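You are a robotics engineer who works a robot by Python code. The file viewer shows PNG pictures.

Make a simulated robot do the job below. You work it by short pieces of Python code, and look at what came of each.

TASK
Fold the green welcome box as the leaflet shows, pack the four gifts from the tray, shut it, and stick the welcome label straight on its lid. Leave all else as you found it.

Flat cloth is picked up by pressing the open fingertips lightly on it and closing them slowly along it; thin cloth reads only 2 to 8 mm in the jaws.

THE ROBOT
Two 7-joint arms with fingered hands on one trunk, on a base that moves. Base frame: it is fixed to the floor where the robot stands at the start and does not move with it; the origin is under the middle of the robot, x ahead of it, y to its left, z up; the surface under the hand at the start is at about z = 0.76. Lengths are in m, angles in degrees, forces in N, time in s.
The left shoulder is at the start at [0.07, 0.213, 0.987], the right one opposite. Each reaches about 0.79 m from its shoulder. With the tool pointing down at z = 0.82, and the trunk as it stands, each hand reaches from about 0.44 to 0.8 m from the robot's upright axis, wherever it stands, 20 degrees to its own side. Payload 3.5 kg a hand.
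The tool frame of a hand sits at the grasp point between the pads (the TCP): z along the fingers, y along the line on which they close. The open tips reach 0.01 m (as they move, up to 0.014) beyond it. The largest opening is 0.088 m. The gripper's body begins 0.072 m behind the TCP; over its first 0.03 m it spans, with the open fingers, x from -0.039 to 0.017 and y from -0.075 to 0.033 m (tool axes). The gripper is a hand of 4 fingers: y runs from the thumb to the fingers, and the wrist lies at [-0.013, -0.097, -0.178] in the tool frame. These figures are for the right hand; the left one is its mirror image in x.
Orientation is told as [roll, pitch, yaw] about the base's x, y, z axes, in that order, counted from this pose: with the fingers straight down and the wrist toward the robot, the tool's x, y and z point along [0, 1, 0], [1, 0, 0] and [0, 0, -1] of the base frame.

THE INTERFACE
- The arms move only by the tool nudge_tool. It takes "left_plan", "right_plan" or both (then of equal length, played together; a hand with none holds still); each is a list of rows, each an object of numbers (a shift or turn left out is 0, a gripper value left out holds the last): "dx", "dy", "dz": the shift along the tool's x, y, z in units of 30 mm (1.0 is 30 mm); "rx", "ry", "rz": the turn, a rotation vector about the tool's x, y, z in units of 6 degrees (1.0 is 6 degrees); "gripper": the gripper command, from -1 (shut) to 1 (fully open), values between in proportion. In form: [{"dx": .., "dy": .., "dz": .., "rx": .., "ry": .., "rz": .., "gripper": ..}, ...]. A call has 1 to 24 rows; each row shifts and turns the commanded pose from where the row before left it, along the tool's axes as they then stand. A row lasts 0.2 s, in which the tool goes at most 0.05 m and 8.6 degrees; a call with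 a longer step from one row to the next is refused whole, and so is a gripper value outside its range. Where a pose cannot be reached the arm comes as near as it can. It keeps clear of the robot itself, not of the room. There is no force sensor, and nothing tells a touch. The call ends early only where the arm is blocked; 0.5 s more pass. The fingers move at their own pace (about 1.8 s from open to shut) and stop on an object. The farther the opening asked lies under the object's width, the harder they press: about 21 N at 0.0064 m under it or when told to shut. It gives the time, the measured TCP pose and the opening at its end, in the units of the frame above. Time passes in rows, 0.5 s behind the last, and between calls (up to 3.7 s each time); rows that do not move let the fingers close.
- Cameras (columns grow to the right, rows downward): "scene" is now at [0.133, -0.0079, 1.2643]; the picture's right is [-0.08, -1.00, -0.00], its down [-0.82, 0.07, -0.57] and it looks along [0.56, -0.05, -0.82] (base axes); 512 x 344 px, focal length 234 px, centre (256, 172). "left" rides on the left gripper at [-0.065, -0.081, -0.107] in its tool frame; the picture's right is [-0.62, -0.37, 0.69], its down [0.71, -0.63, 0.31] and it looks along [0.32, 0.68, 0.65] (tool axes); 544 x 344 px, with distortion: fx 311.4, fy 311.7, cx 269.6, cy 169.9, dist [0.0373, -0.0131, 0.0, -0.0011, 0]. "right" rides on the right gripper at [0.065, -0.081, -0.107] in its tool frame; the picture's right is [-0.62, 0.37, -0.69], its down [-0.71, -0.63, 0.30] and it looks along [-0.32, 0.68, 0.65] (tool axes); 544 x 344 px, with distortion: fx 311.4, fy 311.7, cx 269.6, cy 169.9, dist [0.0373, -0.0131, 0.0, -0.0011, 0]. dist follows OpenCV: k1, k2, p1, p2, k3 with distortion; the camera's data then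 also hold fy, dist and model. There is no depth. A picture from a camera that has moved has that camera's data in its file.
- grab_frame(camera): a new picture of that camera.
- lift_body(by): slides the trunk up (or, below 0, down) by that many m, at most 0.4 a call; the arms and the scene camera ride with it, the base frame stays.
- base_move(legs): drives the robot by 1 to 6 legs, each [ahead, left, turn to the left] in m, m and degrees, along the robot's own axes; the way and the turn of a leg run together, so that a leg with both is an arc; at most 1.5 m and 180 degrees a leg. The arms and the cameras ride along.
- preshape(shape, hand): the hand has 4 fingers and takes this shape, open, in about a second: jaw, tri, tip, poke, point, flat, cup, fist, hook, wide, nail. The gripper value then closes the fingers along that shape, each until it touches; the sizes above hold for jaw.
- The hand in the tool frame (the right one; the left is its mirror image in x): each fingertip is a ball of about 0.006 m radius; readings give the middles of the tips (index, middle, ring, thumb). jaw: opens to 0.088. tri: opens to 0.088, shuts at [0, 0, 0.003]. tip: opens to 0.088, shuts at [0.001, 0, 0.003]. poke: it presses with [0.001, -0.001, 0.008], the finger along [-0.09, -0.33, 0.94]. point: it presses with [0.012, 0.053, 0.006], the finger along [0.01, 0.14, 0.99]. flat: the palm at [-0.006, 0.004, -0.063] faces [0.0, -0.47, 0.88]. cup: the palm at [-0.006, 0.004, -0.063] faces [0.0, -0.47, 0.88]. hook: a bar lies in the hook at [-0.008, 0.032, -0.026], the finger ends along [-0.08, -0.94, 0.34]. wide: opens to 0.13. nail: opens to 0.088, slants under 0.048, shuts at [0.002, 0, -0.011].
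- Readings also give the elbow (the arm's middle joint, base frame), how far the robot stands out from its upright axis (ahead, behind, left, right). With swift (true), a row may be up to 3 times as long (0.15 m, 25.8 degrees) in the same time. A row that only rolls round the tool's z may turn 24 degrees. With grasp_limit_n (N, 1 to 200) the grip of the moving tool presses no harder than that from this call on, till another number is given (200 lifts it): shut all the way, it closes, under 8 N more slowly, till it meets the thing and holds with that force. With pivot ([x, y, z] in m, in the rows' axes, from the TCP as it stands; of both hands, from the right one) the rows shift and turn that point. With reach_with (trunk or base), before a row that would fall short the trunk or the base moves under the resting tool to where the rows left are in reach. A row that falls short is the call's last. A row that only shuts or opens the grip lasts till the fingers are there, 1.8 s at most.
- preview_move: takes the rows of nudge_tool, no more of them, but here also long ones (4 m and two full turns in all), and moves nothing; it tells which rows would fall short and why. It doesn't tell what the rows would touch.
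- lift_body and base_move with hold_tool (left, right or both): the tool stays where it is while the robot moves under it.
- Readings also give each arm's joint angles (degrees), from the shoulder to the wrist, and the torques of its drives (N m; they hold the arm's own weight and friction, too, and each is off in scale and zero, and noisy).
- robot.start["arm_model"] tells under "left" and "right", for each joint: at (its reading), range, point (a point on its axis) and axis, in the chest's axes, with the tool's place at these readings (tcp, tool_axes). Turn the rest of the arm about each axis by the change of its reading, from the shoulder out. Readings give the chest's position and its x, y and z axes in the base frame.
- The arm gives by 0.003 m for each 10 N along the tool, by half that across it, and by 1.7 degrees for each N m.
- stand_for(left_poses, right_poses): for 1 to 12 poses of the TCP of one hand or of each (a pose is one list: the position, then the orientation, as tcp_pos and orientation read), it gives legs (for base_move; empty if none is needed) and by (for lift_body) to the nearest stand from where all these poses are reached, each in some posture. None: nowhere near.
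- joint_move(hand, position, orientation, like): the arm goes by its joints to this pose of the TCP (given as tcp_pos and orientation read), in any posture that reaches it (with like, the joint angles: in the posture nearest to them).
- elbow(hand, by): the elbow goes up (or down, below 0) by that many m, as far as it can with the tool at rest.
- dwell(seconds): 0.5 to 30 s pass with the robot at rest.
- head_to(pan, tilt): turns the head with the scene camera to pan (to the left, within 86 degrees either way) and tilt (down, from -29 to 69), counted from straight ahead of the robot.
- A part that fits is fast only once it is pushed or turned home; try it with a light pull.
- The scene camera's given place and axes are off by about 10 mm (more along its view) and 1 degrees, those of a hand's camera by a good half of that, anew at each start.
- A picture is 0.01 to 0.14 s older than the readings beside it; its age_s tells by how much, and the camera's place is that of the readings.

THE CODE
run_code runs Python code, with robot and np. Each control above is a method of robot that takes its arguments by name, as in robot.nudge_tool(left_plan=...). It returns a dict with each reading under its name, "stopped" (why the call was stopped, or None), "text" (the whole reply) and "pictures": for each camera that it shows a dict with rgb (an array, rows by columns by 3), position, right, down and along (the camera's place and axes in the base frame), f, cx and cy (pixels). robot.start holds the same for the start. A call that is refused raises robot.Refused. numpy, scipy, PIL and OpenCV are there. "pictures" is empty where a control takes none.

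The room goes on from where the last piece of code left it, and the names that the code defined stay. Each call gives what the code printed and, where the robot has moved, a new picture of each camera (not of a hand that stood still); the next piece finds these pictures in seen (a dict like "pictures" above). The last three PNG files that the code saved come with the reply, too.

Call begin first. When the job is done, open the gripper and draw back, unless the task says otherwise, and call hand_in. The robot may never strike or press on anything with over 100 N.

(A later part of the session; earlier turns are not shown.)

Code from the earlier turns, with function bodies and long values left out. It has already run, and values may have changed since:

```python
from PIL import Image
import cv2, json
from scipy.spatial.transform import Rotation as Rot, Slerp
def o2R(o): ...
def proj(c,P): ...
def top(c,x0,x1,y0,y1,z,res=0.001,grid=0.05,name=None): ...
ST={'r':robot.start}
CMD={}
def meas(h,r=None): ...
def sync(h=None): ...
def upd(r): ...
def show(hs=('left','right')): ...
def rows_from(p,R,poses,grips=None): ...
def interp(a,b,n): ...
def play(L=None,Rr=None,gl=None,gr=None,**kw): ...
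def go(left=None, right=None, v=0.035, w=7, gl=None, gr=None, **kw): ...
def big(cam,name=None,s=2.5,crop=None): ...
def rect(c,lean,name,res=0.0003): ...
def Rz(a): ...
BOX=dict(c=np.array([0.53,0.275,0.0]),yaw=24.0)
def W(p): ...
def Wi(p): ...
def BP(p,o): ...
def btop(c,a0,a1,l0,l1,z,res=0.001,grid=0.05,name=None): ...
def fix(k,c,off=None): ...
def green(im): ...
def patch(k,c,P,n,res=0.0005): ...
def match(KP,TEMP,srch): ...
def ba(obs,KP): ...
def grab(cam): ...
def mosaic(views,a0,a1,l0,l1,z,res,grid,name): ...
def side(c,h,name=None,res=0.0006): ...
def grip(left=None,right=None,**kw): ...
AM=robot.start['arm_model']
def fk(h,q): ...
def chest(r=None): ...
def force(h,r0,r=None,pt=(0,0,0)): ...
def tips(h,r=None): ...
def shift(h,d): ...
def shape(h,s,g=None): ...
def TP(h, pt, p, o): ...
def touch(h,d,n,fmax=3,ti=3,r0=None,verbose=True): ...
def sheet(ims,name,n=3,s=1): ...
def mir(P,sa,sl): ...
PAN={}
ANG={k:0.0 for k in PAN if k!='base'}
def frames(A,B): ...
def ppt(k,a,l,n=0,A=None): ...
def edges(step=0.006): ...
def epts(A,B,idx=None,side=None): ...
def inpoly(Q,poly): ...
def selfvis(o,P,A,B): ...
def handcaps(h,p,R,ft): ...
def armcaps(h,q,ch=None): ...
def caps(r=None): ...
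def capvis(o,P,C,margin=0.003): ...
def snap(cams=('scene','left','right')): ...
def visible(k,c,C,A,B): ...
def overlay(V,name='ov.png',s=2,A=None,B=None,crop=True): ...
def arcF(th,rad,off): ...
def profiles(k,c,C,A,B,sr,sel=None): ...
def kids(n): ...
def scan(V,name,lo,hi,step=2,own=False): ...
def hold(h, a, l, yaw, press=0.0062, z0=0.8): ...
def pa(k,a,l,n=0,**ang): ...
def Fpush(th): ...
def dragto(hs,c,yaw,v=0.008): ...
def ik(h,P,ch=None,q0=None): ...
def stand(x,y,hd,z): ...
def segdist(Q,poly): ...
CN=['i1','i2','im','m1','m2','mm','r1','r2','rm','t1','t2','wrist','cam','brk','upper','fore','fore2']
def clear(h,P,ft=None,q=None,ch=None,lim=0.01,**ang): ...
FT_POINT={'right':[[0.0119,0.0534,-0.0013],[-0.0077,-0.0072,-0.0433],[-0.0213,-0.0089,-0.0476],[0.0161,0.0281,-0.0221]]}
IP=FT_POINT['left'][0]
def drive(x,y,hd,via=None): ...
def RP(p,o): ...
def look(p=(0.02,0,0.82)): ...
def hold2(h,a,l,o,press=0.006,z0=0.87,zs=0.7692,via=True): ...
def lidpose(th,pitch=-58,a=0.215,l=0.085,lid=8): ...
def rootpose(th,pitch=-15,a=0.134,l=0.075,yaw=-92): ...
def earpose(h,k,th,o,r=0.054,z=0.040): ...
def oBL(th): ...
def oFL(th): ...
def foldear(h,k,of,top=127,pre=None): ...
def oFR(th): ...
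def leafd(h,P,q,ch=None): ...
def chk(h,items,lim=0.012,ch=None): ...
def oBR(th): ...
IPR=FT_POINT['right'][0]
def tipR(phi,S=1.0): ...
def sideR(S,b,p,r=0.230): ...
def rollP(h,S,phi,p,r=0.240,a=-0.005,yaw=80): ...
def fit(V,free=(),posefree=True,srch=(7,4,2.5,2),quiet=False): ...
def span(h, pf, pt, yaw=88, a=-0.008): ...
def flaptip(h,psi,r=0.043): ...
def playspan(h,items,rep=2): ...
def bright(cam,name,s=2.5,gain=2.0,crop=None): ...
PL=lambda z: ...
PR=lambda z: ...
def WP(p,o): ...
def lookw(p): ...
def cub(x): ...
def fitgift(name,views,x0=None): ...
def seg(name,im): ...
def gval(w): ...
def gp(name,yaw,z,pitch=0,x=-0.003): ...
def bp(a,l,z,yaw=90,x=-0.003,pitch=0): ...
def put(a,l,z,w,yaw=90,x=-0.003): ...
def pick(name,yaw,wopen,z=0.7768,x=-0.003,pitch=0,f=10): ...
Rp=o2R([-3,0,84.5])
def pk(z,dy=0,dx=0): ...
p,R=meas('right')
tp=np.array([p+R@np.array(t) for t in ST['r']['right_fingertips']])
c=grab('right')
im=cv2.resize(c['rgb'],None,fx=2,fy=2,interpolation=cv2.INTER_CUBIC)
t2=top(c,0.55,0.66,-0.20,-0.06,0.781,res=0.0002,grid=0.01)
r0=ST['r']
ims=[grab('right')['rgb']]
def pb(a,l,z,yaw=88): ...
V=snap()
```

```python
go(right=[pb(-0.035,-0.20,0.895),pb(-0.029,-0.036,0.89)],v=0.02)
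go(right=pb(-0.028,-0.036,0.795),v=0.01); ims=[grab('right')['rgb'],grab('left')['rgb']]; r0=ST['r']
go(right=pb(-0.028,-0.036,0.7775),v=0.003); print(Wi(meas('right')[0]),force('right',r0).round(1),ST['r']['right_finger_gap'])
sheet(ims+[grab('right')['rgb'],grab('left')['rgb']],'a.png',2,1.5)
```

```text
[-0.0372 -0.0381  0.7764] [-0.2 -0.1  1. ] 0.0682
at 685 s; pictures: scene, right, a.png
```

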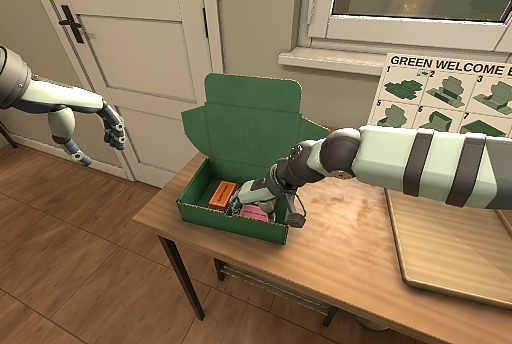

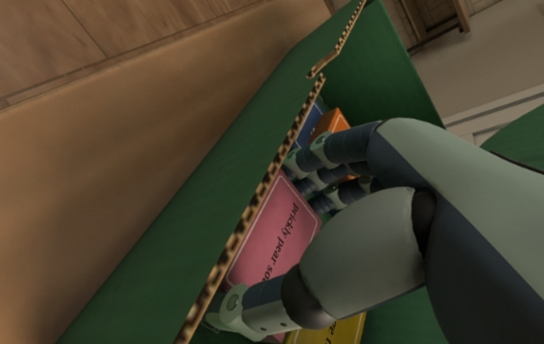

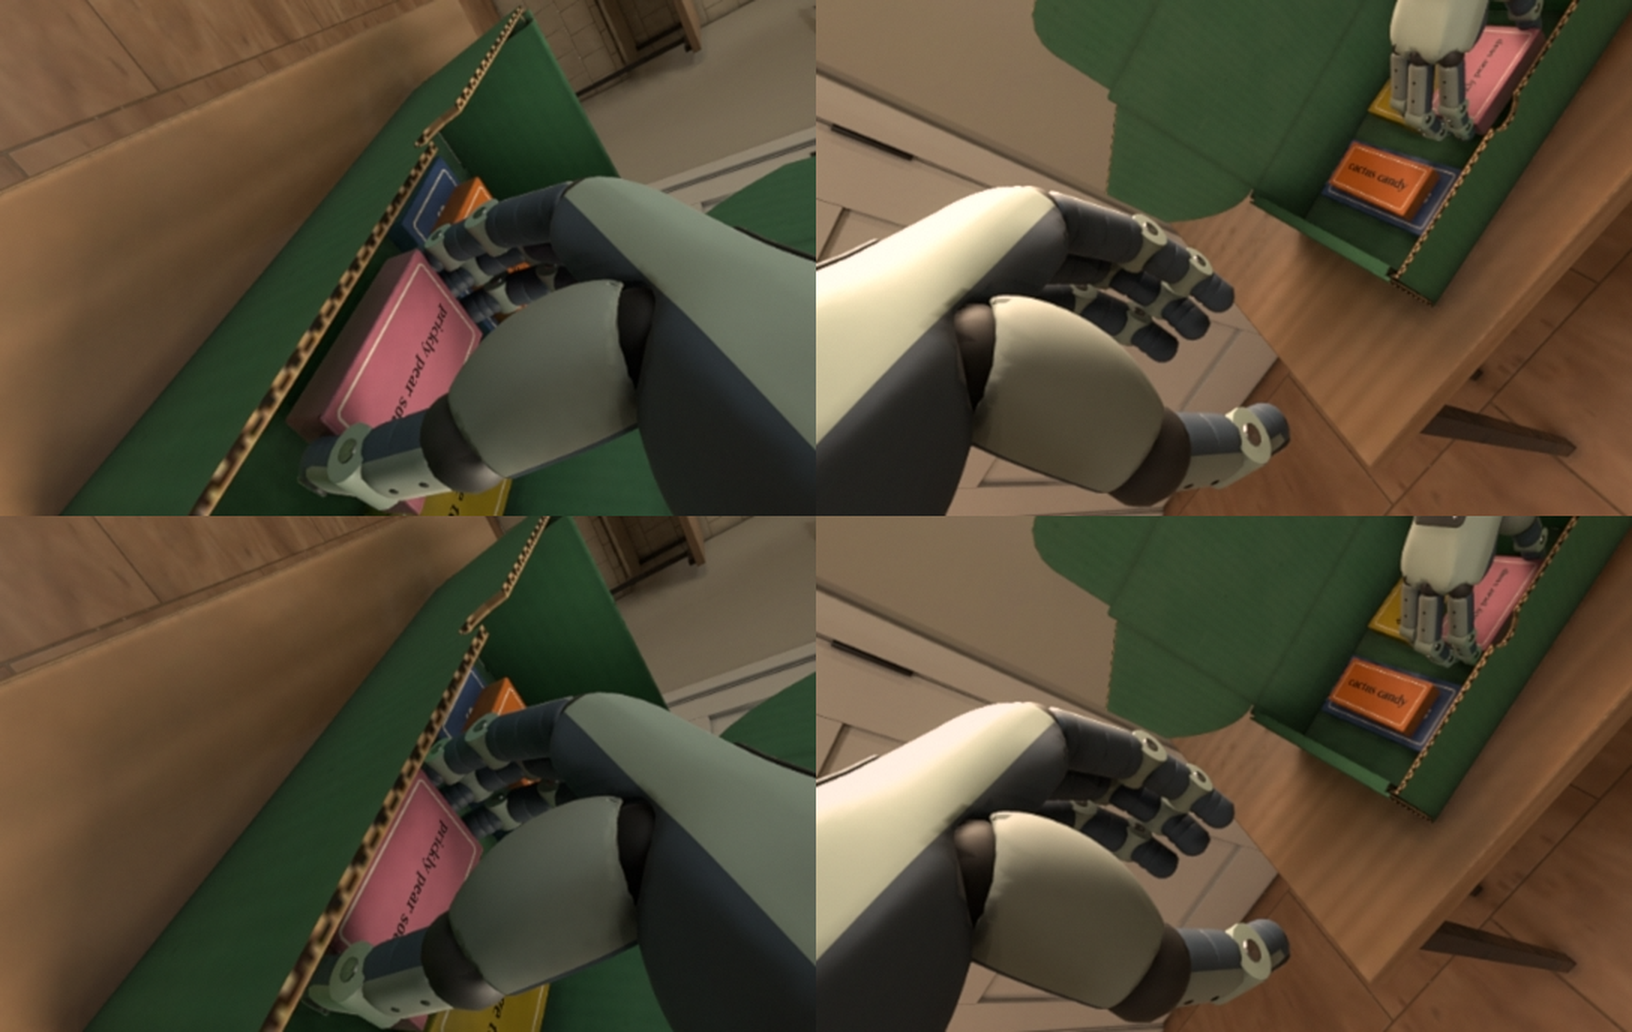

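```python
grip(right=gval(0.079),grasp_limit_n=200); print(ST['r']['right_finger_gap'])
go(right=pb(-0.028,-0.036,0.80),v=0.005); go(right=pb(-0.033,-0.036,0.885),v=0.02); go(right=pb(-0.06,-0.2,0.93),v=0.03)
V=snap(); fit(V,['lid','B','F','DL','DR','tuck']); overlay(V,'a.png')
```

```text
0.0793
moved a,l mm [-0.3  0.2] dyaw 0.1 box [0.4816 0.2674] -3.8 {'lid': 3.9, 'B': 83.0, 'F': 85.1, 'DL': 5.8, 'DR': 1.1, 'tuck': -0.9} n 1105 med 0.21
at 691 s; pictures: scene, right
```

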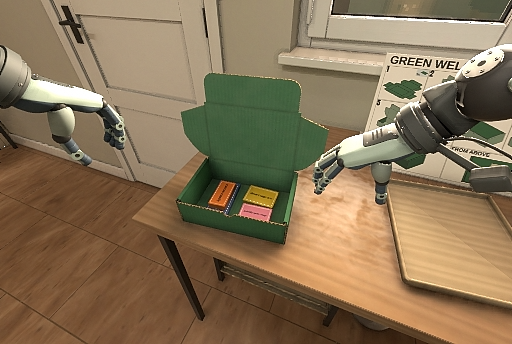

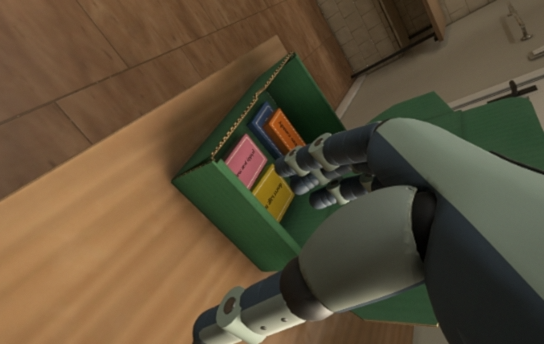

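```python
print(CN)
print({k:(PAN[k][0],PAN[k][1],PAN[k][2],np.round(PAN[k][3],4).tolist()) for k in ('lid','DL','tuck','F')})
print(IP,IPR,FT_POINT); print(AM['left']['range'],AM['right']['range']); print(chest()); print(ST['r'].keys())
print(ST['r']['text'][-900:])
```

```text
['i1', 'i2', 'im', 'm1', 'm2', 'mm', 'r1', 'r2', 'rm', 't1', 't2', 'wrist', 'cam', 'brk', 'upper', 'fore', 'fore2']
{'lid': ('B', (0.1428, 0), (0, -1), [[0.1428, -0.1055], [0.1428, 0.1055], [0.288, 0.1055], [0.288, -0.1055]]), 'DL': ('lid', (0, 0.1055), (1, 0), [[0.1455, 0.1055], [0.149, 0.119], [0.16, 0.135], [0.178, 0.149], [0.206, 0.165], [0.2605, 0.165], [0.281, 0.1055]]), 'tuck': ('lid', (0.288, 0), (0, -1), [[0.288, 0.1005], [0.33, 0.1005], [0.34, 0.098], [0.3478, 0.0905], [0.3505, 0.0805], [0.3505, -0.0805], [0.3478, -0.0905], [0.34, -0.098], [0.33, -0.1005], [0.288, -0.1005]]), 'F': ('base', (-0.074, 0), (0, 1), [[-0.074, -0.1125], [-0.074, 0.1125], [-0.143, 0.1125], [-0.143, 0.011], [-0.1352, 0.0078], [-0.132, 0.0], [-0.1352, -0.0078], [-0.143, -0.011], [-0.143, -0.1125]])}
[-0.0119, 0.0534, -0.0013] [0.0119, 0.0534, -0.0013] {'right': [[0.0119, 0.0534, -0.0013], [-0.0077, -0.0072, -0.0433], [-0.0213, -0.0089, -0.0476], [0.0161, 0.0281, -0.0221]], 'left': [[-0.0119, 0.0534, -0.0013], [0.0077, -0.0072, -0.0433], [0.0213, -0.0089, -0.0476], [-0.0161, 0.0281, -0.0221]]}
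[[-66.0, 170.0], [-23.0, 147.0], [-147.0, 147.0], [2.0, 144.0], [-84.0, 84.0], [-115.0, 115.0], [-172.0, 172.0]] [[-66.0, 170.0], [-23.0, 147.0], [-147.0, 147.0], [2.0, 144.0], [-84.0, 84.0], [-115.0, 115.0], [-172.0, 172.0]]
(array([-0.0371,  0.1337,  0.9069]), array([[ 0.9963, -0.0859,  0.0022],
       [ 0.0859,  0.9963,  0.0004],
       [-0.0022, -0.0002,  1.    ]]))
dict_keys(['stopped', 'text', 't', 'left_tcp_pos', 'left_orientation', 'left_finger_gap', 'left_shape', 'left_fingertips', 'left_joint angles', 'left_joint torques', 'left_elbow', 'right_tcp_pos', 'right_orientation', 'right_finger_gap', 'right_shape', 'right_fingertips', 'right_joint angles', 'right_joint torques', 'right_elbow', "right joints allow a turn about the tool's z of", 'trunk travel left (down, up)', 'robot x, y, heading', 'stands out', 'chest position', 'chest axes', 'head pan, tilt', 'pictures'])
101.5, 76.5, -35.7, -63.7]
left_joint torques: [5.36, -5.04, 5.41, -3.92, -0.6, 0.29, 0.02]
left_elbow: [0.0458, 0.5786, 1.0938]
right_tcp_pos: [0.4022, 0.0693, 0.9297]
right_orientation: [-2.7, -0.1, 84.0]
right_finger_gap: 0.0791
right_shape: jaw
right_fingertips: [[0.0044, 0.0453, 0.003], [-0.0092, 0.0444, 0.003], [-0.0247, 0.0456, -0.0004], [-0.0015, -0.0455, 0.0023]]
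right_joint angles: [148.7, 40.5, 60.4, 103.8, 41.4, -47.4, -80.9]
right_joint torques: [9.88, -3.78, 5.05, -4.09, -0.6, 0.01, 0.02]
right_elbow: [0.1996, -0.2321, 1.1092]
right joints allow a turn about the tool's z of: [150.0, -160.0]
trunk travel left (down, up): [-0.47, 0.37]
robot x, y, heading: [-0.0396, 0.1324, 5.0]
stands out: [0.479, 0.265, 0.512, 0.46]
chest position: [-0.0371, 0.1337, 0.9069]
chest axes: [[0.9963, 0.0859, -0.0022], [-0.0859, 0.9963, -0.0002], [0.0022, 0.0004, 1.0]]
head pan, tilt: [7.7, 40.7]
at 691 s; pictures: none, as the robot has not moved
```

```python
def chk2(h,items,ch=None,ft=None,lim=0.012,q=None):
    q=ST['r'][h+'_joint angles'] if q is None else q
    for P,ang in items:
        q,e=ik(h,P,ch,q); print(h[0],{k:round(float(v)) for k,v in ang.items()},q.round(0),round(e,1),clear(h,P,ft=ft,q=q,ch=ch,lim=lim,**ang))
    return q
ANG.update(B=84.5,lid=1.5,DL=4,DR=0,tuck=0)
for cz in (0.98,1.06):
    ch=stand(0.0,0.30,-4,cz); print('chest',cz)
    LA=8
    Pc=TP('left',IP,pa('lid',0.262,0.0,0.0075,lid=LA),[0,-62,-45])
    chk2('left',[(Pc,dict(lid=LA,tuck=t)) for t in (0,90)],ch,FT_POINT['left'],q=[130,40,50,90,40,0,-60])
    chk2('right',[(TP('right',IPR,pa('tuck',0.339,0,-0.0075,lid=LA,tuck=t),[5,0,80]),dict(lid=LA,tuck=t)) for t in (-10,30,60,90)],ch,FT_POINT['right'])
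print(pa('lid',0.262,0.0,0.0075,lid=LA),pa('tuck',0.339,0,-0.0075,lid=LA,tuck=0),pa('tuck',0.339,0,-0.0075,lid=LA,tuck=90))
```

```text
chest 0.98
l {'lid': 8, 'tuck': 0} [  94.   49.   60.  118.  -39.   19. -104.] 0.0 {'lid': ('i2', 0)}
l {'lid': 8, 'tuck': 90} [  94.   49.   60.  118.  -39.   19. -104.] 0.0 {'lid': ('i2', 0), 'tuck': ('im', 7)}
r {'lid': 8, 'tuck': -10} [131.   8.  46.  46.  23. -79. -79.] 0.0 {'tuck': ('i2', -1)}
r {'lid': 8, 'tuck': 30} [137.  15.  50.  63.  26. -70. -78.] 0.0 {'tuck': ('i2', 0)}
r {'lid': 8, 'tuck': 60} [138.  20.  51.  73.  27. -64. -77.] 0.0 {'tuck': ('i2', -1)}
r {'lid': 8, 'tuck': 90} [137.  23.  52.  80.  27. -58. -77.] 0.0 {'tuck': ('i2', -1)}
chest 1.06
l {'lid': 8, 'tuck': 0} [  81.   45.   59.  111.  -48.   13. -112.] 0.0 {'lid': ('i2', 0)}
l {'lid': 8, 'tuck': 90} [  81.   45.   59.  111.  -48.   13. -112.] 0.0 {'lid': ('i2', 0), 'tuck': ('im', 7)}
r {'lid': 8, 'tuck': -10} [126.  14.  51.  59.  29. -64. -86.] 0.0 {'tuck': ('i2', -1)}
r {'lid': 8, 'tuck': 30} [130.  21.  54.  73.  30. -57. -84.] 0.0 {'tuck': ('i2', 0)}
r {'lid': 8, 'tuck': 60} [130.  25.  55.  82.  30. -51. -83.] 0.0 {'tuck': ('i2', -1)}
r {'lid': 8, 'tuck': 90} [129.  27.  55.  87.  29. -46. -83.] 0.0 {'tuck': ('i2', -1)}
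[ 0.0679 -0.      0.9487] [ 0.0795 -0.      1.0263] [ 0.023  -0.      0.9803]
at 691 s; pictures: none, as the robot has not moved
```

```python
ch=stand(0.0,0.30,-4,1.0)
def jawft(h,g):
    t=(g+1)/2; s=1 if h=='right' else -1
    return [[0.005*s,0.006+0.043*t,0.003-0.0005*t],[-0.009*s,0.006+0.044*t,0.003],[-0.024*s,0.006+0.044*t,0],[-0.001*s*t,-0.007-0.043*t,0.003-0.001*t]]
for h,D,s in (('left','DL',1),('right','DR',-1)):
    ip=IP if h=='left' else IPR
    chk2(h,[(TP(h,ip,pa(D,0.228,s*0.153,-0.0075,**{D:t}),[0,-30,-s*70]),{D:t,'tuck':62}) for t in (-15,20,60,100)],ch,FT_POINT[h],q=[130,40,50,90,40,-30,-70])
    chk2(h,[(BP([-0.03,s*0.1125,0.818],[0,0,-s*90]),{D:t,'tuck':62}) for t in (0,70)],ch,jawft(h,-0.3),q=[130,40,50,90,40,-30,-70])
def two(h,pi,pt,lean):
    # index tip at box point pi, thumb tip at pt; lean: roll about the line between them
    pi=np.array(pi);pt=np.array(pt); L=np.linalg.norm(pi-pt)
    from scipy.optimize import brentq
    g=brentq(lambda g:np.linalg.norm(np.subtract(jawft(h,g)[0],jawft(h,g)[3]))-L,-1.5,1.5); ft=np.array(jawft(h,g))
    def basis(y,z):
        y=y/np.linalg.norm(y); z=z-y*(z@y); z/=np.linalg.norm(z); return np.c_[np.cross(y,z),y,z]
    A=basis(ft[0]-ft[3],np.array([0,0,1.])); B=basis(pi-pt,np.array([0,0,-1.]))
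    R=Rot.from_rotvec(B[:,1]*np.radians(lean)).as_matrix()@B@A.T
    return TP(h,ft[0],pi,R),g
def corner(h,lid,th=93,rf=0.262,rt=0.245,lf=0.068,d=0.147,lean=0,off=0.0075):
    s=1 if h=='left' else -1; D='DL' if s>0 else 'DR'
    return two(h,pa('lid',rf,s*lf,-off,lid=lid),pa(D,rt,s*d,-0.0075,lid=lid,**{D:th}),s*lean)
for lean in (0,-20,20):
  print('lean',lean)
  for h in ('left','right'):
    q=[130,40,50,90,40,-30,-70]
    for lid in (2,30,62):
        P,g=corner(h,lid,lean=lean); q=chk2(h,[(P,dict(lid=lid,DL=93,DR=93,tuck=62))],ch,jawft(h,g),q=q)
    print(g,(Rz(BOX['yaw']).T@P[1])[:,2].round(2))
```

```text
l {'DL': -15, 'tuck': 62} [111.  54.  58.  80.   6. -47. -94.] 0.0 {'DL': ('i2', -7)}
l {'DL': 20, 'tuck': 62} [114.  60.  57.  89.   9. -44. -95.] 0.0 {'DL': ('i2', -1)}
l {'DL': 60, 'tuck': 62} [117.  63.  56.  98.  11. -39. -95.] 0.0 {'DL': ('i2', -1)}
l {'DL': 100, 'tuck': 62} [117.  62.  57. 103.  10. -33. -93.] 0.0 {'DL': ('i2', -1)}
l {'DL': 0, 'tuck': 62} [ 125.   41.   49.  107.   28.  -33. -101.] 0.0 {'SL': ('t2', 10), 'IL': ('i2', 10)}
l {'DL': 70, 'tuck': 62} [ 125.   41.   49.  107.   28.  -33. -101.] 0.0 {'SL': ('t2', 10), 'IL': ('i2', 10)}
r {'DR': -15, 'tuck': 62} [110.  54.  58.  79.   6. -48. -94.] 0.0 {'DR': ('i2', -7)}
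r {'DR': 20, 'tuck': 62} [114.  59.  57.  88.   8. -45. -95.] 0.0 {'DR': ('i2', -1)}
r {'DR': 60, 'tuck': 62} [117.  63.  57.  97.  10. -39. -95.] 0.0 {'DR': ('i2', -1)}
r {'DR': 100, 'tuck': 62} [116.  62.  58. 103.  10. -33. -93.] 0.0 {'DR': ('i2', 0)}
r {'DR': 0, 'tuck': 62} [ 125.   41.   49.  107.   27.  -34. -101.] 0.0 {'SR': ('t2', 10), 'IR': ('i2', 10)}
r {'DR': 70, 'tuck': 62} [ 125.   41.   49.  107.   27.  -34. -101.] 0.0 {'SR': ('t2', 10), 'IR': ('i2', 10)}
lean 0
l {'lid': 2, 'DL': 93, 'DR': 93, 'tuck': 62} [134.  39.  59. 105.  36.  -5. -50.] 0.0 {'lid': ('i2', -5), 'DL': ('t2', -1), 'tuck': ('i2', -5)}
l {'lid': 30, 'DL': 93, 'DR': 93, 'tuck': 62} [126.  60.  57. 126.  14.  11. -69.] 0.0 {'lid': ('i2', -1), 'DL': ('t2', -1), 'tuck': ('i2', 1)}
l {'lid': 62, 'DL': 93, 'DR': 93, 'tuck': 62} [106.  66.  52. 118. -17. -21. -93.] 0.0 {'lid': ('i2', 0), 'DL': ('t2', -1)}
0.26197334872333716 [ 0.22 -0.72 -0.66]
r {'lid': 2, 'DL': 93, 'DR': 93, 'tuck': 62} [133.  39.  59. 105.  36.  -5. -51.] 0.0 {'lid': ('i2', -5), 'DR': ('t2', -1), 'tuck': ('i2', -5)}
r {'lid': 30, 'DL': 93, 'DR': 93, 'tuck': 62} [126.  60.  57. 126.  13.  10. -69.] 0.0 {'lid': ('i2', 0), 'DR': ('t2', -1), 'tuck': ('i2', 1)}
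r {'lid': 62, 'DL': 93, 'DR': 93, 'tuck': 62} [105.  66.  53. 117. -17. -22. -93.] 0.0 {'lid': ('i2', 0), 'DR': ('t2', -1)}
0.26197334872333716 [ 0.22  0.72 -0.66]
lean -20
l {'lid': 2, 'DL': 93, 'DR': 93, 'tuck': 62} [125.  44.  63.  96.  30. -22. -49.] 0.0 {'lid': ('i2', -1), 'DL': ('t2', -1), 'tuck': ('i2', 1)}
l {'lid': 30, 'DL': 93, 'DR': 93, 'tuck': 62} [117.  61.  62. 114.   9. -14. -64.] 0.0 {'lid': ('i2', -1), 'DL': ('t2', -1), 'tuck': ('i2', 8)}
l {'lid': 62, 'DL': 93, 'DR': 93, 'tuck': 62} [ 96.  59.  63. 102. -16. -44. -78.] 0.0 {'lid': ('i2', 0), 'DL': ('t2', -1)}
0.26197334872333716 [-0.12 -0.78 -0.62]
r {'lid': 2, 'DL': 93, 'DR': 93, 'tuck': 62} [125.  43.  63.  95.  29. -23. -50.] 0.0 {'lid': ('i2', 0), 'DR': ('t2', -1), 'tuck': ('i2', 1)}
r {'lid': 30, 'DL': 93, 'DR': 93, 'tuck': 62} [116.  61.  62. 113.   8. -15. -64.] 0.0 {'lid': ('i2', 0), 'DR': ('t2', -1), 'tuck': ('i2', 8)}
r {'lid': 62, 'DL': 93, 'DR': 93, 'tuck': 62} [ 96.  59.  63. 101. -16. -45. -78.] 0.0 {'lid': ('i2', 0), 'DR': ('t2', -1)}
0.26197334872333716 [-0.12  0.78 -0.62]
lean 20
l {'lid': 2, 'DL': 93, 'DR': 93, 'tuck': 62} [139.  30.  57. 113.  44.  13. -47.] 0.0 {'lid': ('i2', -7), 'DL': ('t2', -1), 'tuck': ('i1', -7)}
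l {'lid': 30, 'DL': 93, 'DR': 93, 'tuck': 62} [131.  53.  55. 136.  20.  38. -68.] 0.0 {'lid': ('i2', -5), 'DL': ('t2', -1), 'tuck': ('i2', -5)}
l {'lid': 62, 'DL': 93, 'DR': 93, 'tuck': 62} [ 106.   70.   47.  131.  -24.    3. -112.] 0.0 {'lid': ('i2', 0), 'DL': ('t2', -1), 'tuck': ('i2', 7)}
0.26197334872333716 [ 0.53 -0.58 -0.62]
r {'lid': 2, 'DL': 93, 'DR': 93, 'tuck': 62} [139.  30.  57. 113.  44.  13. -48.] 0.0 {'lid': ('i2', -7), 'DR': ('t2', -1), 'tuck': ('i1', -7)}
r {'lid': 30, 'DL': 93, 'DR': 93, 'tuck': 62} [130.  53.  55. 135.  19.  38. -69.] 0.0 {'lid': ('i2', -5), 'DR': ('t2', -1), 'tuck': ('i2', -5)}
r {'lid': 62, 'DL': 93, 'DR': 93, 'tuck': 62} [ 106.   69.   47.  131.  -24.    2. -112.] 0.0 {'lid': ('i2', 0), 'DR': ('t2', -1), 'tuck': ('i2', 7)}
0.26197334872333716 [ 0.53  0.58 -0.62]
at 691 s; pictures: none, as the robot has not moved
```

```python
go(right=RP([0.40,-0.22,0.97],[0,0,60]),left=RP([0.40,0.24,0.97],[0,-10,-45]))
upd(robot.lift_body(by=0.10)); sync()
drive(0.0,0.30,-4)
shape('left','point'); shape('right','point'); look((0.03,0,0.88))
print(ST['r']['left_fingertips'],ST['r']['right_fingertips'],chest()[0])
V=snap(); fit(V,['lid','B','F','DL','DR','tuck']); overlay(V,'a.png'); show()
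```

```text
[-0.0006, 0.2983, -4.2]
[[-0.0119, 0.0537, 0.0006], [0.0083, -0.0056, -0.048], [0.0215, -0.0078, -0.0533], [-0.0149, 0.0255, -0.0227]] [[0.0107, 0.0499, 0.0012], [-0.0084, -0.0062, -0.0485], [-0.0205, -0.0081, -0.0535], [0.0152, 0.0251, -0.0229]] [0.0016 0.3007 1.0048]
moved a,l mm [-0.3 -0.4] dyaw -0.2 box [0.4812 0.2671] -4.0 {'lid': 3.3, 'B': 83.3, 'F': 84.8, 'DL': 6.6, 'DR': 0.5, 'tuck': -0.4} n 1473 med 0.20
left p [0.4178 0.5093 1.0679] o [0.1, -10.0, -49.0] gap 0.0001 err [-0.0013 -0.0011 -0.0013] rerr [ 0.1 -0.   0. ] q [159.4, 68.4, 70.6, 113.2, 70.0, -35.8, -70.8]
right p [0.3841 0.0479 1.0679] o [0.1, 0.0, 56.2] gap 0.0 err [-0.0005 -0.0013 -0.0004] rerr [ 0.1 -0.1 -0. ] q [160.9, 55.1, 60.3, 102.9, 68.1, -50.5, -86.3]
at 701 s; pictures: scene, right, left
```

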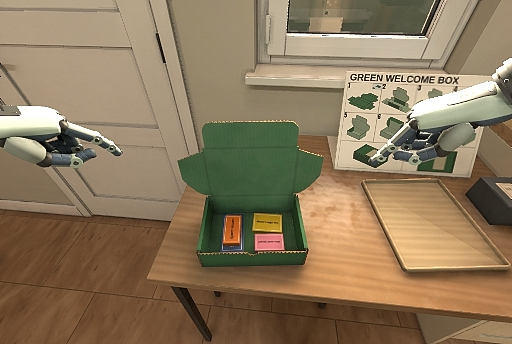

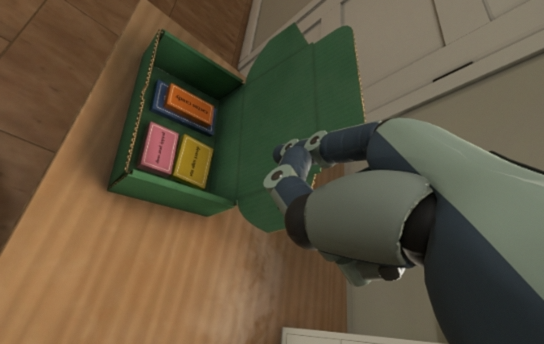

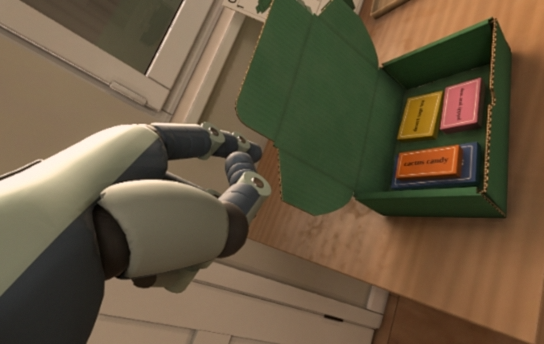

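```python
LA=9
oc=[0,-62,-45]; op=[5,0,80]
pc=pa('lid',0.262,0.0,0.0075,lid=LA)
pp=pa('tuck',0.337,0,-0.0075)
go(left=[TP('left',IP,pc+[-0.09,0.10,0.04],oc),TP('left',IP,pc+[-0.02,0.01,0],oc),TP('left',IP,pc,oc)],
   right=[TP('right',IPR,pp+[0,-0.12,0.07],op),TP('right',IPR,pp+[0.015,0,0.05],op),TP('right',IPR,pp+[0.012,0,0.0],op)],v=0.025)
print(ST['r']['left_fingertips'],ST['r']['right_fingertips']); print(tips('left')[0],pc,tips('right')[0],pp)
V=snap(); overlay(V,'a.png')
```

```text
[[-0.0119, 0.0537, 0.0006], [0.0083, -0.0056, -0.048], [0.0215, -0.0078, -0.0533], [-0.0149, 0.0255, -0.0227]] [[0.0107, 0.0499, 0.0012], [-0.0084, -0.0062, -0.0485], [-0.0205, -0.0081, -0.0535], [0.0152, 0.0251, -0.0229]]
[-0.0231  0.1084  1.0015] [0.0698 0.     0.9486] [ 0.0713 -0.133   1.0876] [0.1014 0.     1.0232]
at 702 s; pictures: scene, right, left
```

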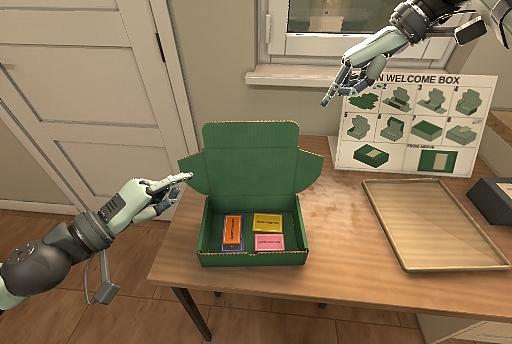

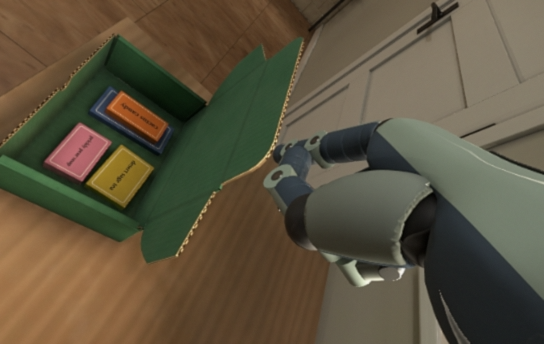

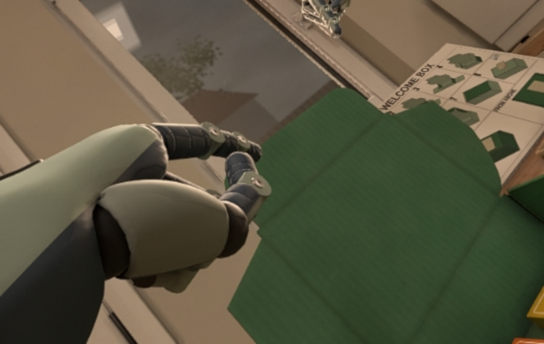

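```python
print(ST['r']['text']); show()
```

```text
t: 702.5
left_tcp_pos: [0.4545, 0.408, 0.9576]
left_orientation: [0.4, -55.6, -49.2]
left_finger_gap: 0.0001
left_shape: point
left_fingertips: [[-0.0119, 0.0537, 0.0006], [0.0083, -0.0056, -0.048], [0.0215, -0.0078, -0.0533], [-0.0149, 0.0255, -0.0227]]
left_joint angles: [122.9, 87.5, 47.0, 140.9, -11.0, 7.3, -97.6]
left_joint torques: [4.98, -3.34, 6.7, 1.36, -1.14, -0.01, -0.01]
left_elbow: [0.1459, 0.7981, 1.0069]
right_tcp_pos: [0.5386, 0.0787, 1.0882]
right_orientation: [4.1, 0.2, 72.7]
right_finger_gap: 0.0
right_shape: point
right_fingertips: [[0.0107, 0.0499, 0.0012], [-0.0084, -0.0062, -0.0485], [-0.0205, -0.0081, -0.0535], [0.0152, 0.0251, -0.0229]]
right_joint angles: [138.5, 15.8, 36.0, 43.3, 43.7, -89.8, -103.7]
right_joint torques: [15.01, -1.82, 2.71, -3.64, -0.32, -0.08, -0.01]
right_elbow: [0.2589, 0.0035, 1.2074]
right hand out of reach, approached as far as the arm can: row 7 (row 7: the arm would meet the robot's body; short by 0.009 m and 1.0 degrees)
left joints allow a turn about the tool's z of: [130.0, -10.0]
right joints allow a turn about the tool's z of: [130.0, 0.0]
trunk travel left (down, up): [-0.569, 0.271]
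robot x, y, heading: [-0.0005, 0.2984, -4.2]
stands out: [0.609, 0.265, 0.573, 0.346]
chest position: [0.004, 0.3007, 1.0043]
chest axes: [[0.9973, -0.0728, -0.0028], [0.0728, 0.9973, -0.0005], [0.0029, 0.0003, 1.0]]
head pan, tilt: [0.4, 43.1]
left p [0.4545 0.408  0.9576] o [0.4, -55.6, -49.2] gap 0.0001 err [-0.0896  0.1199  0.0567] rerr [5.  4.  0.1] q [122.9, 87.5, 47.0, 140.9, -11.0, 7.3, -97.6]
right p [0.5386 0.0787 1.0882] o [4.1, 0.2, 72.7] gap 0.0 err [-0.0543 -0.1259  0.0674] rerr [-0.4 -0.8 -3.3] q [138.5, 15.8, 36.0, 43.3, 43.7, -89.8, -103.7]
at 702 s; pictures: none, as the robot has not moved
```

```python
sync()
class Short(Exception): pass
def play(L=None,Rr=None,gl=None,gr=None,**kw):
    n=len(L if L is not None else Rr); r=None
    for s in range(0,n,24):
        a={}
        if L is not None: a['left_plan']=rows_from(*CMD['left'],L[s:s+24],gl[s:s+24] if gl else None)
        if Rr is not None: a['right_plan']=rows_from(*CMD['right'],Rr[s:s+24],gr[s:s+24] if gr else None)
        r=upd(robot.nudge_tool(**a,**kw))
        if L is not None: CMD['left']=L[s:s+24][-1]
        if Rr is not None: CMD['right']=Rr[s:s+24][-1]
        bad=[l for l in r['text'].split('\n') if 'out of reach' in l or 'blocked' in l]
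        if r['stopped'] or bad:
            sync(); raise Short(str(r['stopped'])+str(bad))
    return r
def prev(h,poses):
    P=[];a=CMD[h]
    for p in poses: P+=interp(a,p,1); a=p
    t=robot.preview_move(**{h+'_plan':rows_from(*CMD[h],P,None)})['text']; print(h,t[:500])
upd(robot.lift_body(by=0.07,hold_tool='both')); sync(); show()
op=[5,-8,75]
path_r=[TP('right',IPR,pp+[0.012,-0.06,0.04],op),TP('right',IPR,pp+[0.015,0,0.035],op),TP('right',IPR,pp+[0.012,0,0.0],op)]
path_l=[TP('left',IP,pc+[-0.05,0.05,0.02],oc),TP('left',IP,pc+[-0.02,0.01,0],oc),TP('left',IP,pc,oc)]
prev('right',path_r+[TP('right',IPR,pa('tuck',0.337,0,-0.0075,lid=LA,tuck=t),op) for t in (30,60,90)]); prev('left',path_l)
chk2('right',[(TP('right',IPR,pa('tuck',0.337,0,-0.0075,lid=LA,tuck=t),op),dict(lid=LA,tuck=t)) for t in (-10,30,60,90)]);
```

```text
left p [0.4551 0.4079 0.9586] o [0.1, -55.6, -49.0] gap 0.0001 err [0. 0. 0.] rerr [0. 0. 0.] q [109.0, 81.5, 39.0, 137.1, -29.4, 3.5, -111.4]
right p [0.541  0.0796 1.0878] o [4.1, 0.1, 72.7] gap 0.0 err [0. 0. 0.] rerr [0. 0. 0.] q [134.1, 24.3, 48.4, 56.4, 54.2, -72.4, -111.6]
right every row is in reach
right fingertips at the last pose, as now bent (base frame): [[0.506, 0.261, 0.976], [0.508, 0.195, 1.016], [0.52, 0.188, 1.019], [0.495, 0.235, 0.997]]
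left every row is in reach
left fingertips at the last pose, as now bent (base frame): [[0.551, 0.261, 0.947], [0.52, 0.327, 0.917], [0.526, 0.339, 0.918], [0.527, 0.284, 0.934]]
r {'lid': 9, 'tuck': -10} [118.  26.  70.  69.  42. -48. -93.] 0.0 {'tuck': ('t2', -4)}
r {'lid': 9, 'tuck': 30} [118.  32.  73.  81.  42. -41. -90.] 0.0 {'tuck': ('i2', -2)}
r {'lid': 9, 'tuck': 60} [117.  36.  74.  89.  41. -37. -88.] 0.0 {'tuck': ('i2', -3)}
r {'lid': 9, 'tuck': 90} [115.  38.  74.  94.  39. -33. -88.] 0.0 {'tuck': ('i2', -4)}
at 704 s; pictures: scene
```

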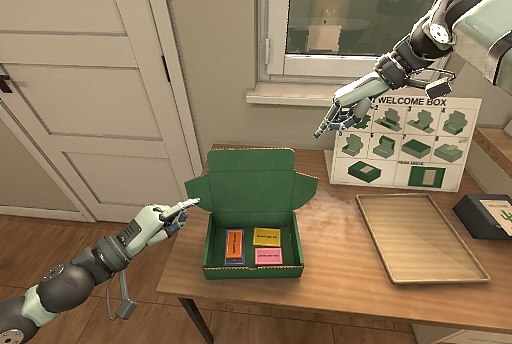

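```python
IP=ST['r']['left_fingertips'][0]; IPR=ST['r']['right_fingertips'][0]
op=[5,-6,84]
path_r=[TP('right',IPR,pp+[0.012,-0.06,0.04],op),TP('right',IPR,pp+[0.015,0,0.035],op),TP('right',IPR,pp+[0.012,0,0.0],op)]
path_l=[TP('left',IP,pc+[-0.05,0.05,0.02],oc),TP('left',IP,pc+[-0.02,0.01,0],oc),TP('left',IP,pc,oc)]
go(left=path_l,right=path_r,v=0.02)
print(tips('left')[0],pc,tips('right')[0],pp)
V=snap(); overlay(V,'ov.png')
```

```text
[ 0.069  -0.0013  0.9467] [0.0698 0.     0.9486] [ 0.1125 -0.0021  1.0226] [0.1014 0.     1.0232]
at 708 s; pictures: scene, right, left
```

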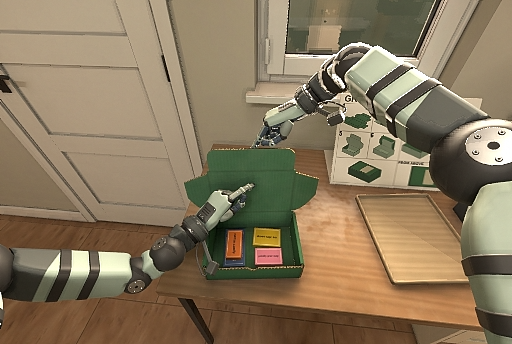

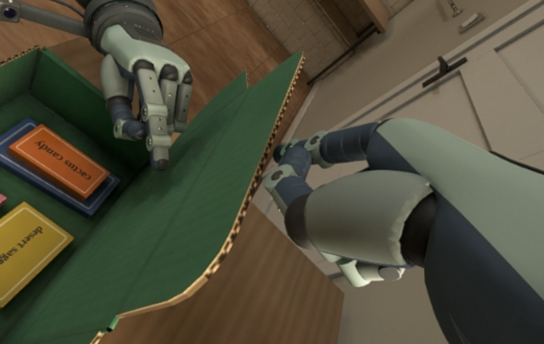

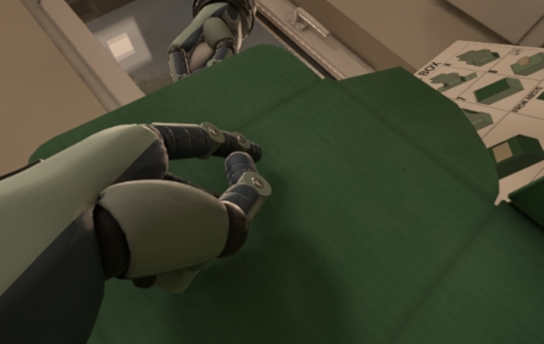

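```python
def tk(t,r=0.337): return TP('right',IPR,pa('tuck',r,0,-0.0075,lid=LA,tuck=t),op)
go(right=[TP('right',IPR,pp,op),tk(0,0.336)]+[tk(t,0.335) for t in (10,20,30,40,50)],v=0.006)
V=snap(); ANG.update(lid=LA,tuck=48); fit(V,['lid','B','tuck']); overlay(V,'ov.png'); print(tips('left')[0],tips('right')[0],pa('tuck',0.335,0,-0.0075))
```

```text
moved a,l mm [-3.4  1.4] dyaw 0.5 box [0.4779 0.2687] -3.5 {'lid': 26.6, 'B': 72.4, 'tuck': 27.4} n 487 med 0.21
[ 0.0689 -0.0021  0.9434] [0.047  0.0001 1.0133] [0.0502 0.     1.0128]
at 711 s; pictures: scene, right, left
```

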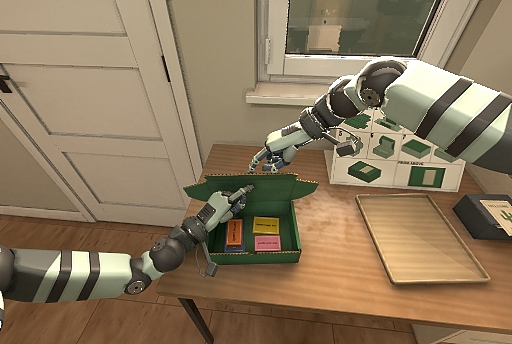

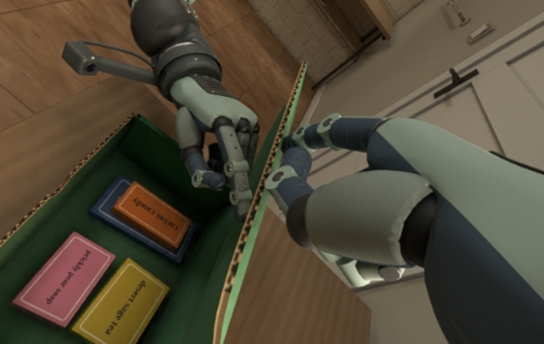

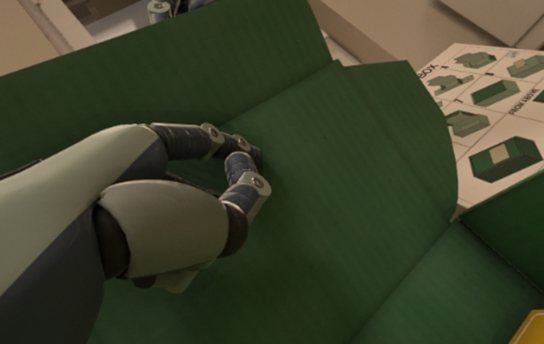

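```python
best=[]
for p0 in (0,6,12):
  for da in (0,0.015):
    BOX.update(c=np.array([0.4812+da,0.2671,0]),yaw=-4.0); ANG.update(B=84,lid=12+p0,tuck=35,pitch=p0,dz=74*np.sin(np.radians(p0)))
    fit(V,['lid','B','tuck','pitch','dz']); best.append((dict(ANG),dict(BOX)))
sheet([cv2.resize(V[0][1]['rgb'][120:300,150:350],None,fx=5,fy=5,interpolation=cv2.INTER_CUBIC)],'a.png',1)
```

```text
moved a,l mm [-13.3   1.2] dyaw 0.5 box [0.4681 0.2692] -3.5 {'lid': 27.5, 'B': 68.1, 'tuck': 30.1, 'pitch': -1.0, 'dz': -0.6} n 466 med 0.23
moved a,l mm [17.3  0.9] dyaw 0.2 box [0.5135 0.2668] -3.8 {'lid': 28.6, 'B': 78.5, 'tuck': 15.8, 'pitch': -2.6, 'dz': 0.5} n 666 med 0.24
moved a,l mm [-2.9  1.4] dyaw 0.5 box [0.4784 0.2687] -3.5 {'lid': 26.6, 'B': 72.3, 'tuck': 27.3, 'pitch': -0.2, 'dz': -0.3} n 489 med 0.20
moved a,l mm [23.6  0.4] dyaw 0.2 box [0.5197 0.2659] -3.8 {'lid': 25.6, 'B': 83.4, 'tuck': 14.7, 'pitch': -1.2, 'dz': 0.5} n 792 med 0.22
moved a,l mm [32.   2.1] dyaw 0.5 box [0.5133 0.267 ] -3.5 {'lid': -2.9, 'B': 104.0, 'tuck': 27.1, 'pitch': 1.9, 'dz': 0.8} n 551 med 0.18
moved a,l mm [21.2  0.2] dyaw 0.2 box [0.5173 0.2658] -3.8 {'lid': 29.0, 'B': 81.3, 'tuck': 14.3, 'pitch': -0.2, 'dz': 1.2} n 741 med 0.22
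at 711 s; pictures: a.png
```

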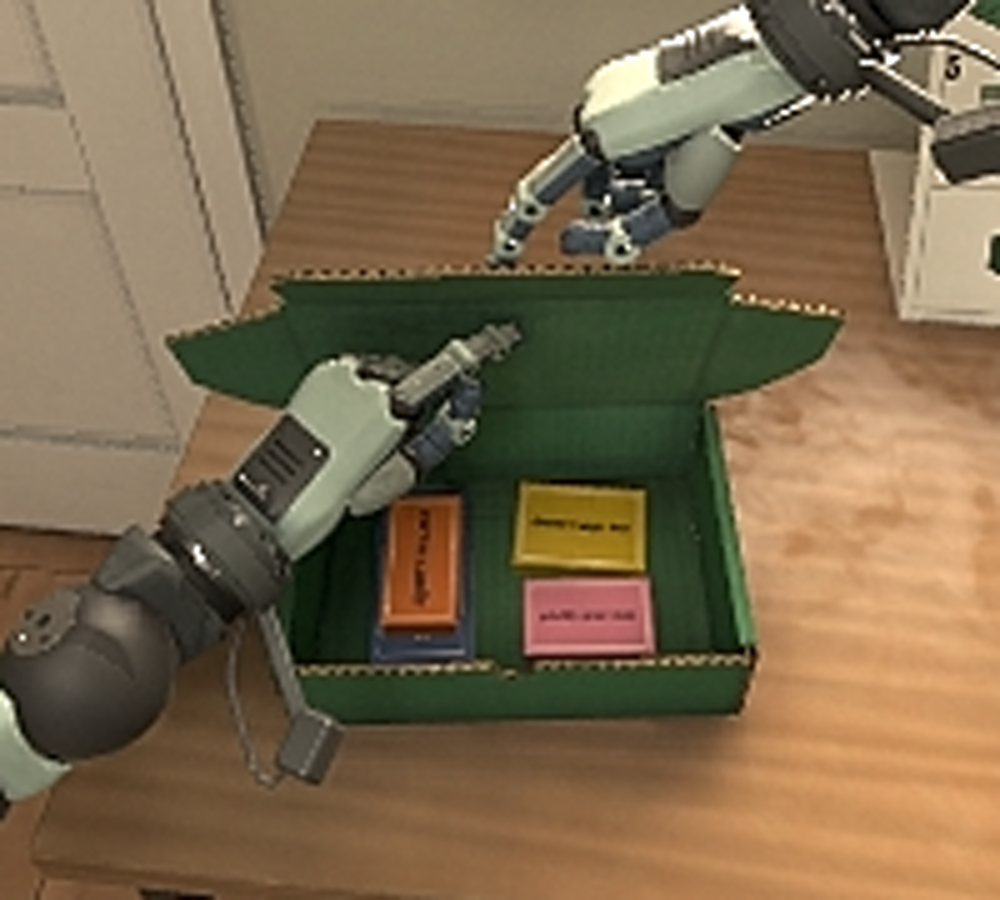

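```python
BOX.update(c=np.array([0.520,0.266,0]),yaw=-3.8); ANG.update(B=84,lid=25,tuck=15,pitch=0,dz=0)
fit(V,['lid','B','tuck'])
tr=tips('right')[0]; tl=tips('left')[0]; print(tr,tl,pa('tuck',0.335,0,-0.0075))
go(right=[TP('right',IPR,pa('tuck',0.335,0,-0.0075,lid=l,tuck=t),op) for l,t in ((22,8),(15,3),(8,0),(0,0),(-4,0))],v=0.01)
go(right=[shift('right',[0,0,0.04]),shift('right',[-0.03,-0.16,0.04])],left=[shift('left',[-0.02,0.02,0]),shift('left',[-0.03,0.12,0.0])],v=0.02)
V=snap(); ANG.update(lid=5,tuck=2); fit(V,['lid','B','tuck','DL','DR','F']); overlay(V,'ov.png')
```

```text
moved a,l mm [ 0.7 -0.2] dyaw -0.0 box [0.5207 0.2657] -3.8 {'lid': 26.4, 'B': 84.1, 'tuck': 14.3} n 819 med 0.21
[0.0041 0.0005 1.0133] [ 0.026  -0.0016  0.9434] [0.0096 0.     1.0088]
Traceback (most recent call last):
  File "code116", line 4, in <module>
    go(right=[TP('right',IPR,pa('tuck',0.335,0,-0.0075,lid=l,tuck=t),op) for l,t in ((22,8),(15,3),(8,0),(0,0),(-4,0))],v=0.01)
    ~~^^^^^^^^^^^^^^^^^^^^^^^^^^^^^^^^^^^^^^^^^^^^^^^^^^^^^^^^^^^^^^^^^^^^^^^^^^^^^^^^^^^^^^^^^^^^^^^^^^^^^^^^^^^^^^^^^^^^^^^^^
  File "code3", line 63, in go
    return play(L,Rr,[gl]+[None]*(n-1) if gl is not None else None,[gr]+[None]*(n-1) if gr is not None else None,**kw)
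  File "code112", line 14, in play
    sync(); raise Short(str(r['stopped'])+str(bad))
            ^^^^^^^^^^^^^^^^^^^^^^^^^^^^^^^^^^^^^^^
Short: None["right hand out of reach, approached as far as the arm can: row 13 (row 13: the arm would meet the robot's body; short by 0.007 m and 0.0 degrees)"]
at 714 s; pictures: scene, right
```

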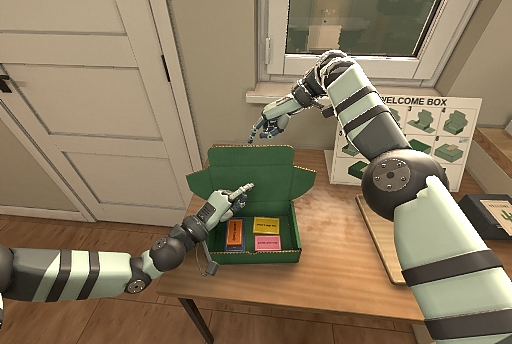

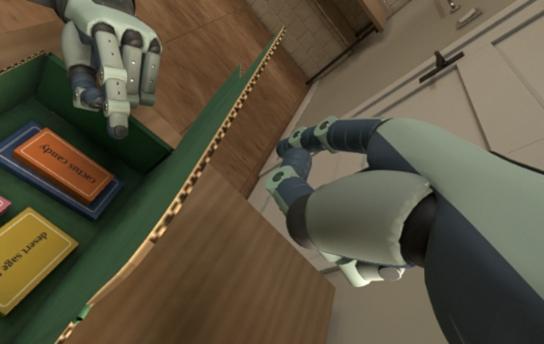

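```python
go(right=[shift('right',[0,-0.06,0.015]),shift('right',[-0.01,-0.19,0.03])],left=[shift('left',[-0.01,0.02,0]),shift('left',[-0.02,0.12,0.0])],v=0.02)
V=snap(); ANG.update(lid=8,tuck=2); fit(V,['lid','B','tuck','DL','DR','F']); overlay(V,'ov.png'); show()
```

```text
Traceback (most recent call last):
  File "code117", line 1, in <module>
    go(right=[shift('right',[0,-0.06,0.015]),shift('right',[-0.01,-0.19,0.03])],left=[shift('left',[-0.01,0.02,0]),shift('left',[-0.02,0.12,0.0])],v=0.02)
    ~~^^^^^^^^^^^^^^^^^^^^^^^^^^^^^^^^^^^^^^^^^^^^^^^^^^^^^^^^^^^^^^^^^^^^^^^^^^^^^^^^^^^^^^^^^^^^^^^^^^^^^^^^^^^^^^^^^^^^^^^^^^^^^^^^^^^^^^^^^^^^^^^^^^^^
  File "code3", line 63, in go
    return play(L,Rr,[gl]+[None]*(n-1) if gl is not None else None,[gr]+[None]*(n-1) if gr is not None else None,**kw)
  File "code112", line 14, in play
    sync(); raise Short(str(r['stopped'])+str(bad))
            ^^^^^^^^^^^^^^^^^^^^^^^^^^^^^^^^^^^^^^^
Short: None["right hand out of reach, approached as far as the arm can: row 3 (row 3: the arm would meet the robot's body; short by 0.008 m and 0.0 degrees)"]
at 715 s; pictures: scene, right, left
```

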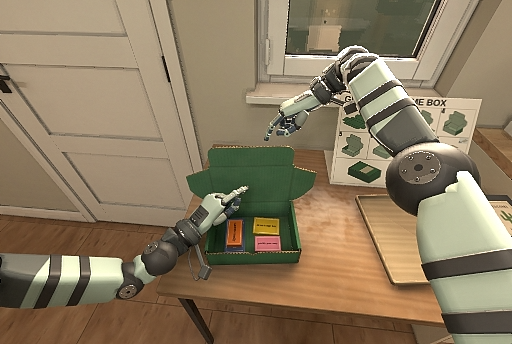

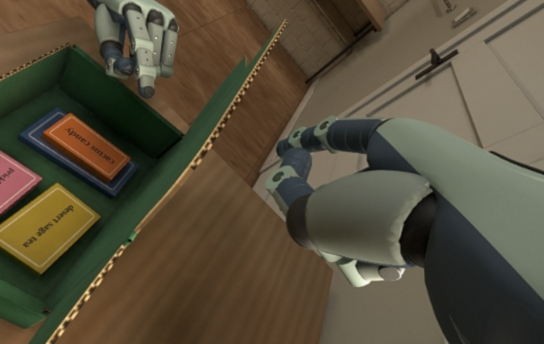

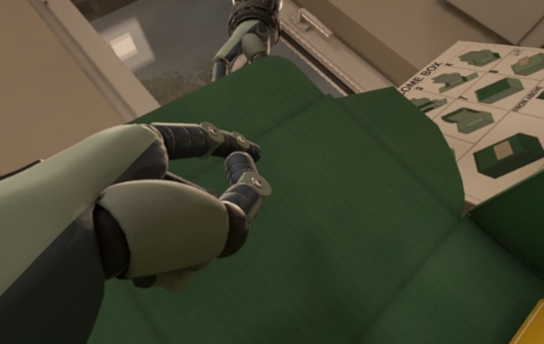

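```python
show(); t=tips('right')[0]; print(t)
for o in ([0,-20,75],[-10,-15,80]):
    prev('right',[TP('right',IPR,t+[0,-0.03,0.012],o),TP('right',IPR,t+[-0.01,-0.15,0.02],o)])
```

```text
left p [0.536  0.304  0.9007] o [0.3, -61.9, -49.4] gap 0.0807 err [0. 0. 0.] rerr [0. 0. 0.] q [85.3, 44.1, 47.0, 110.6, -57.1, 11.6, -110.8]
right p [0.6249 0.1686 1.0232] o [5.3, -5.9, 80.1] gap 0.0807 err [0. 0. 0.] rerr [0. 0. 0.] q [109.6, 3.9, 44.9, 18.8, 19.3, -88.1, -91.1]
[ 0.1039 -0.0368  1.0296]
right every row is in reach
right fingertips at the last pose, as now bent (base frame): [[0.6, 0.076, 1.052], [0.596, 0.002, 1.077], [0.607, -0.005, 1.081], [0.587, 0.046, 1.064]]
right every row is in reach
right fingertips at the last pose, as now bent (base frame): [[0.599, 0.076, 1.051], [0.594, 0.006, 1.086], [0.604, 0.0, 1.092], [0.586, 0.048, 1.066]]
at 715 s; pictures: scene
```

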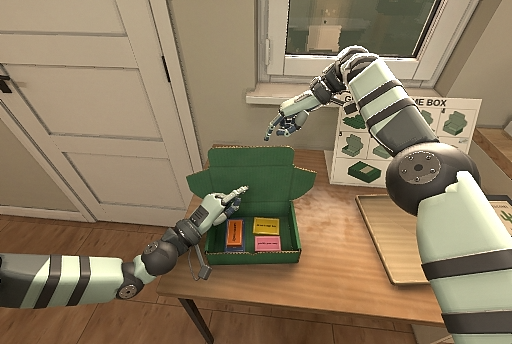

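```python
o=[-10,-15,80]
go(right=[TP('right',IPR,t+[0,-0.03,0.012],o),TP('right',IPR,t+[-0.01,-0.15,0.02],o),TP('right',IPR,t+[-0.10,-0.19,0.0],[0,-10,70])],
   left=[shift('left',[-0.005,0.02,0]),shift('left',[-0.02,0.10,0.0]),shift('left',[-0.03,0.17,0.01])],v=0.02)
drive(0.04,0.297,-4); look((0.03,0,0.88))
V=snap(); ANG.update(lid=8,tuck=2); fit(V,['lid','B','tuck','DL','DR','F']); overlay(V,'ov.png'); show(); print(ST['r']['left_fingertips'],ST['r']['right_fingertips'])
```

```text
[0.0422, 0.2975, -4.1]
moved a,l mm [-1.   0.5] dyaw -0.0 box [0.5197 0.2663] -3.9 {'lid': 5.1, 'B': 87.4, 'tuck': 2.8, 'DL': 4.0, 'DR': 0.1, 'F': 85.4} n 1102 med 0.19
left p [0.5563 0.4748 0.9094] o [0.2, -61.9, -49.4] gap 0.0807 err [ 0.0004  0.     -0.0003] rerr [-0.   0.  -0.1] q [98.4, 72.7, 34.8, 111.6, -51.8, -14.7, -101.7]
right p [ 0.54   -0.0089  1.0233] o [-0.1, -10.0, 66.6] gap 0.0807 err [ 0.0004  0.     -0.0002] rerr [ 0.   0.1 -0.1] q [135.4, 55.7, 53.8, 82.4, 49.1, -53.3, -111.5]
[[-0.0113, 0.053, 0.0001], [0.0083, -0.0056, -0.048], [0.0215, -0.0078, -0.0533], [-0.0149, 0.0255, -0.0227]] [[0.0122, 0.0526, 0.0001], [-0.0084, -0.0062, -0.0485], [-0.0205, -0.0081, -0.0535], [0.0139, 0.0257, -0.0225]]
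at 722 s; pictures: scene, right, left
```

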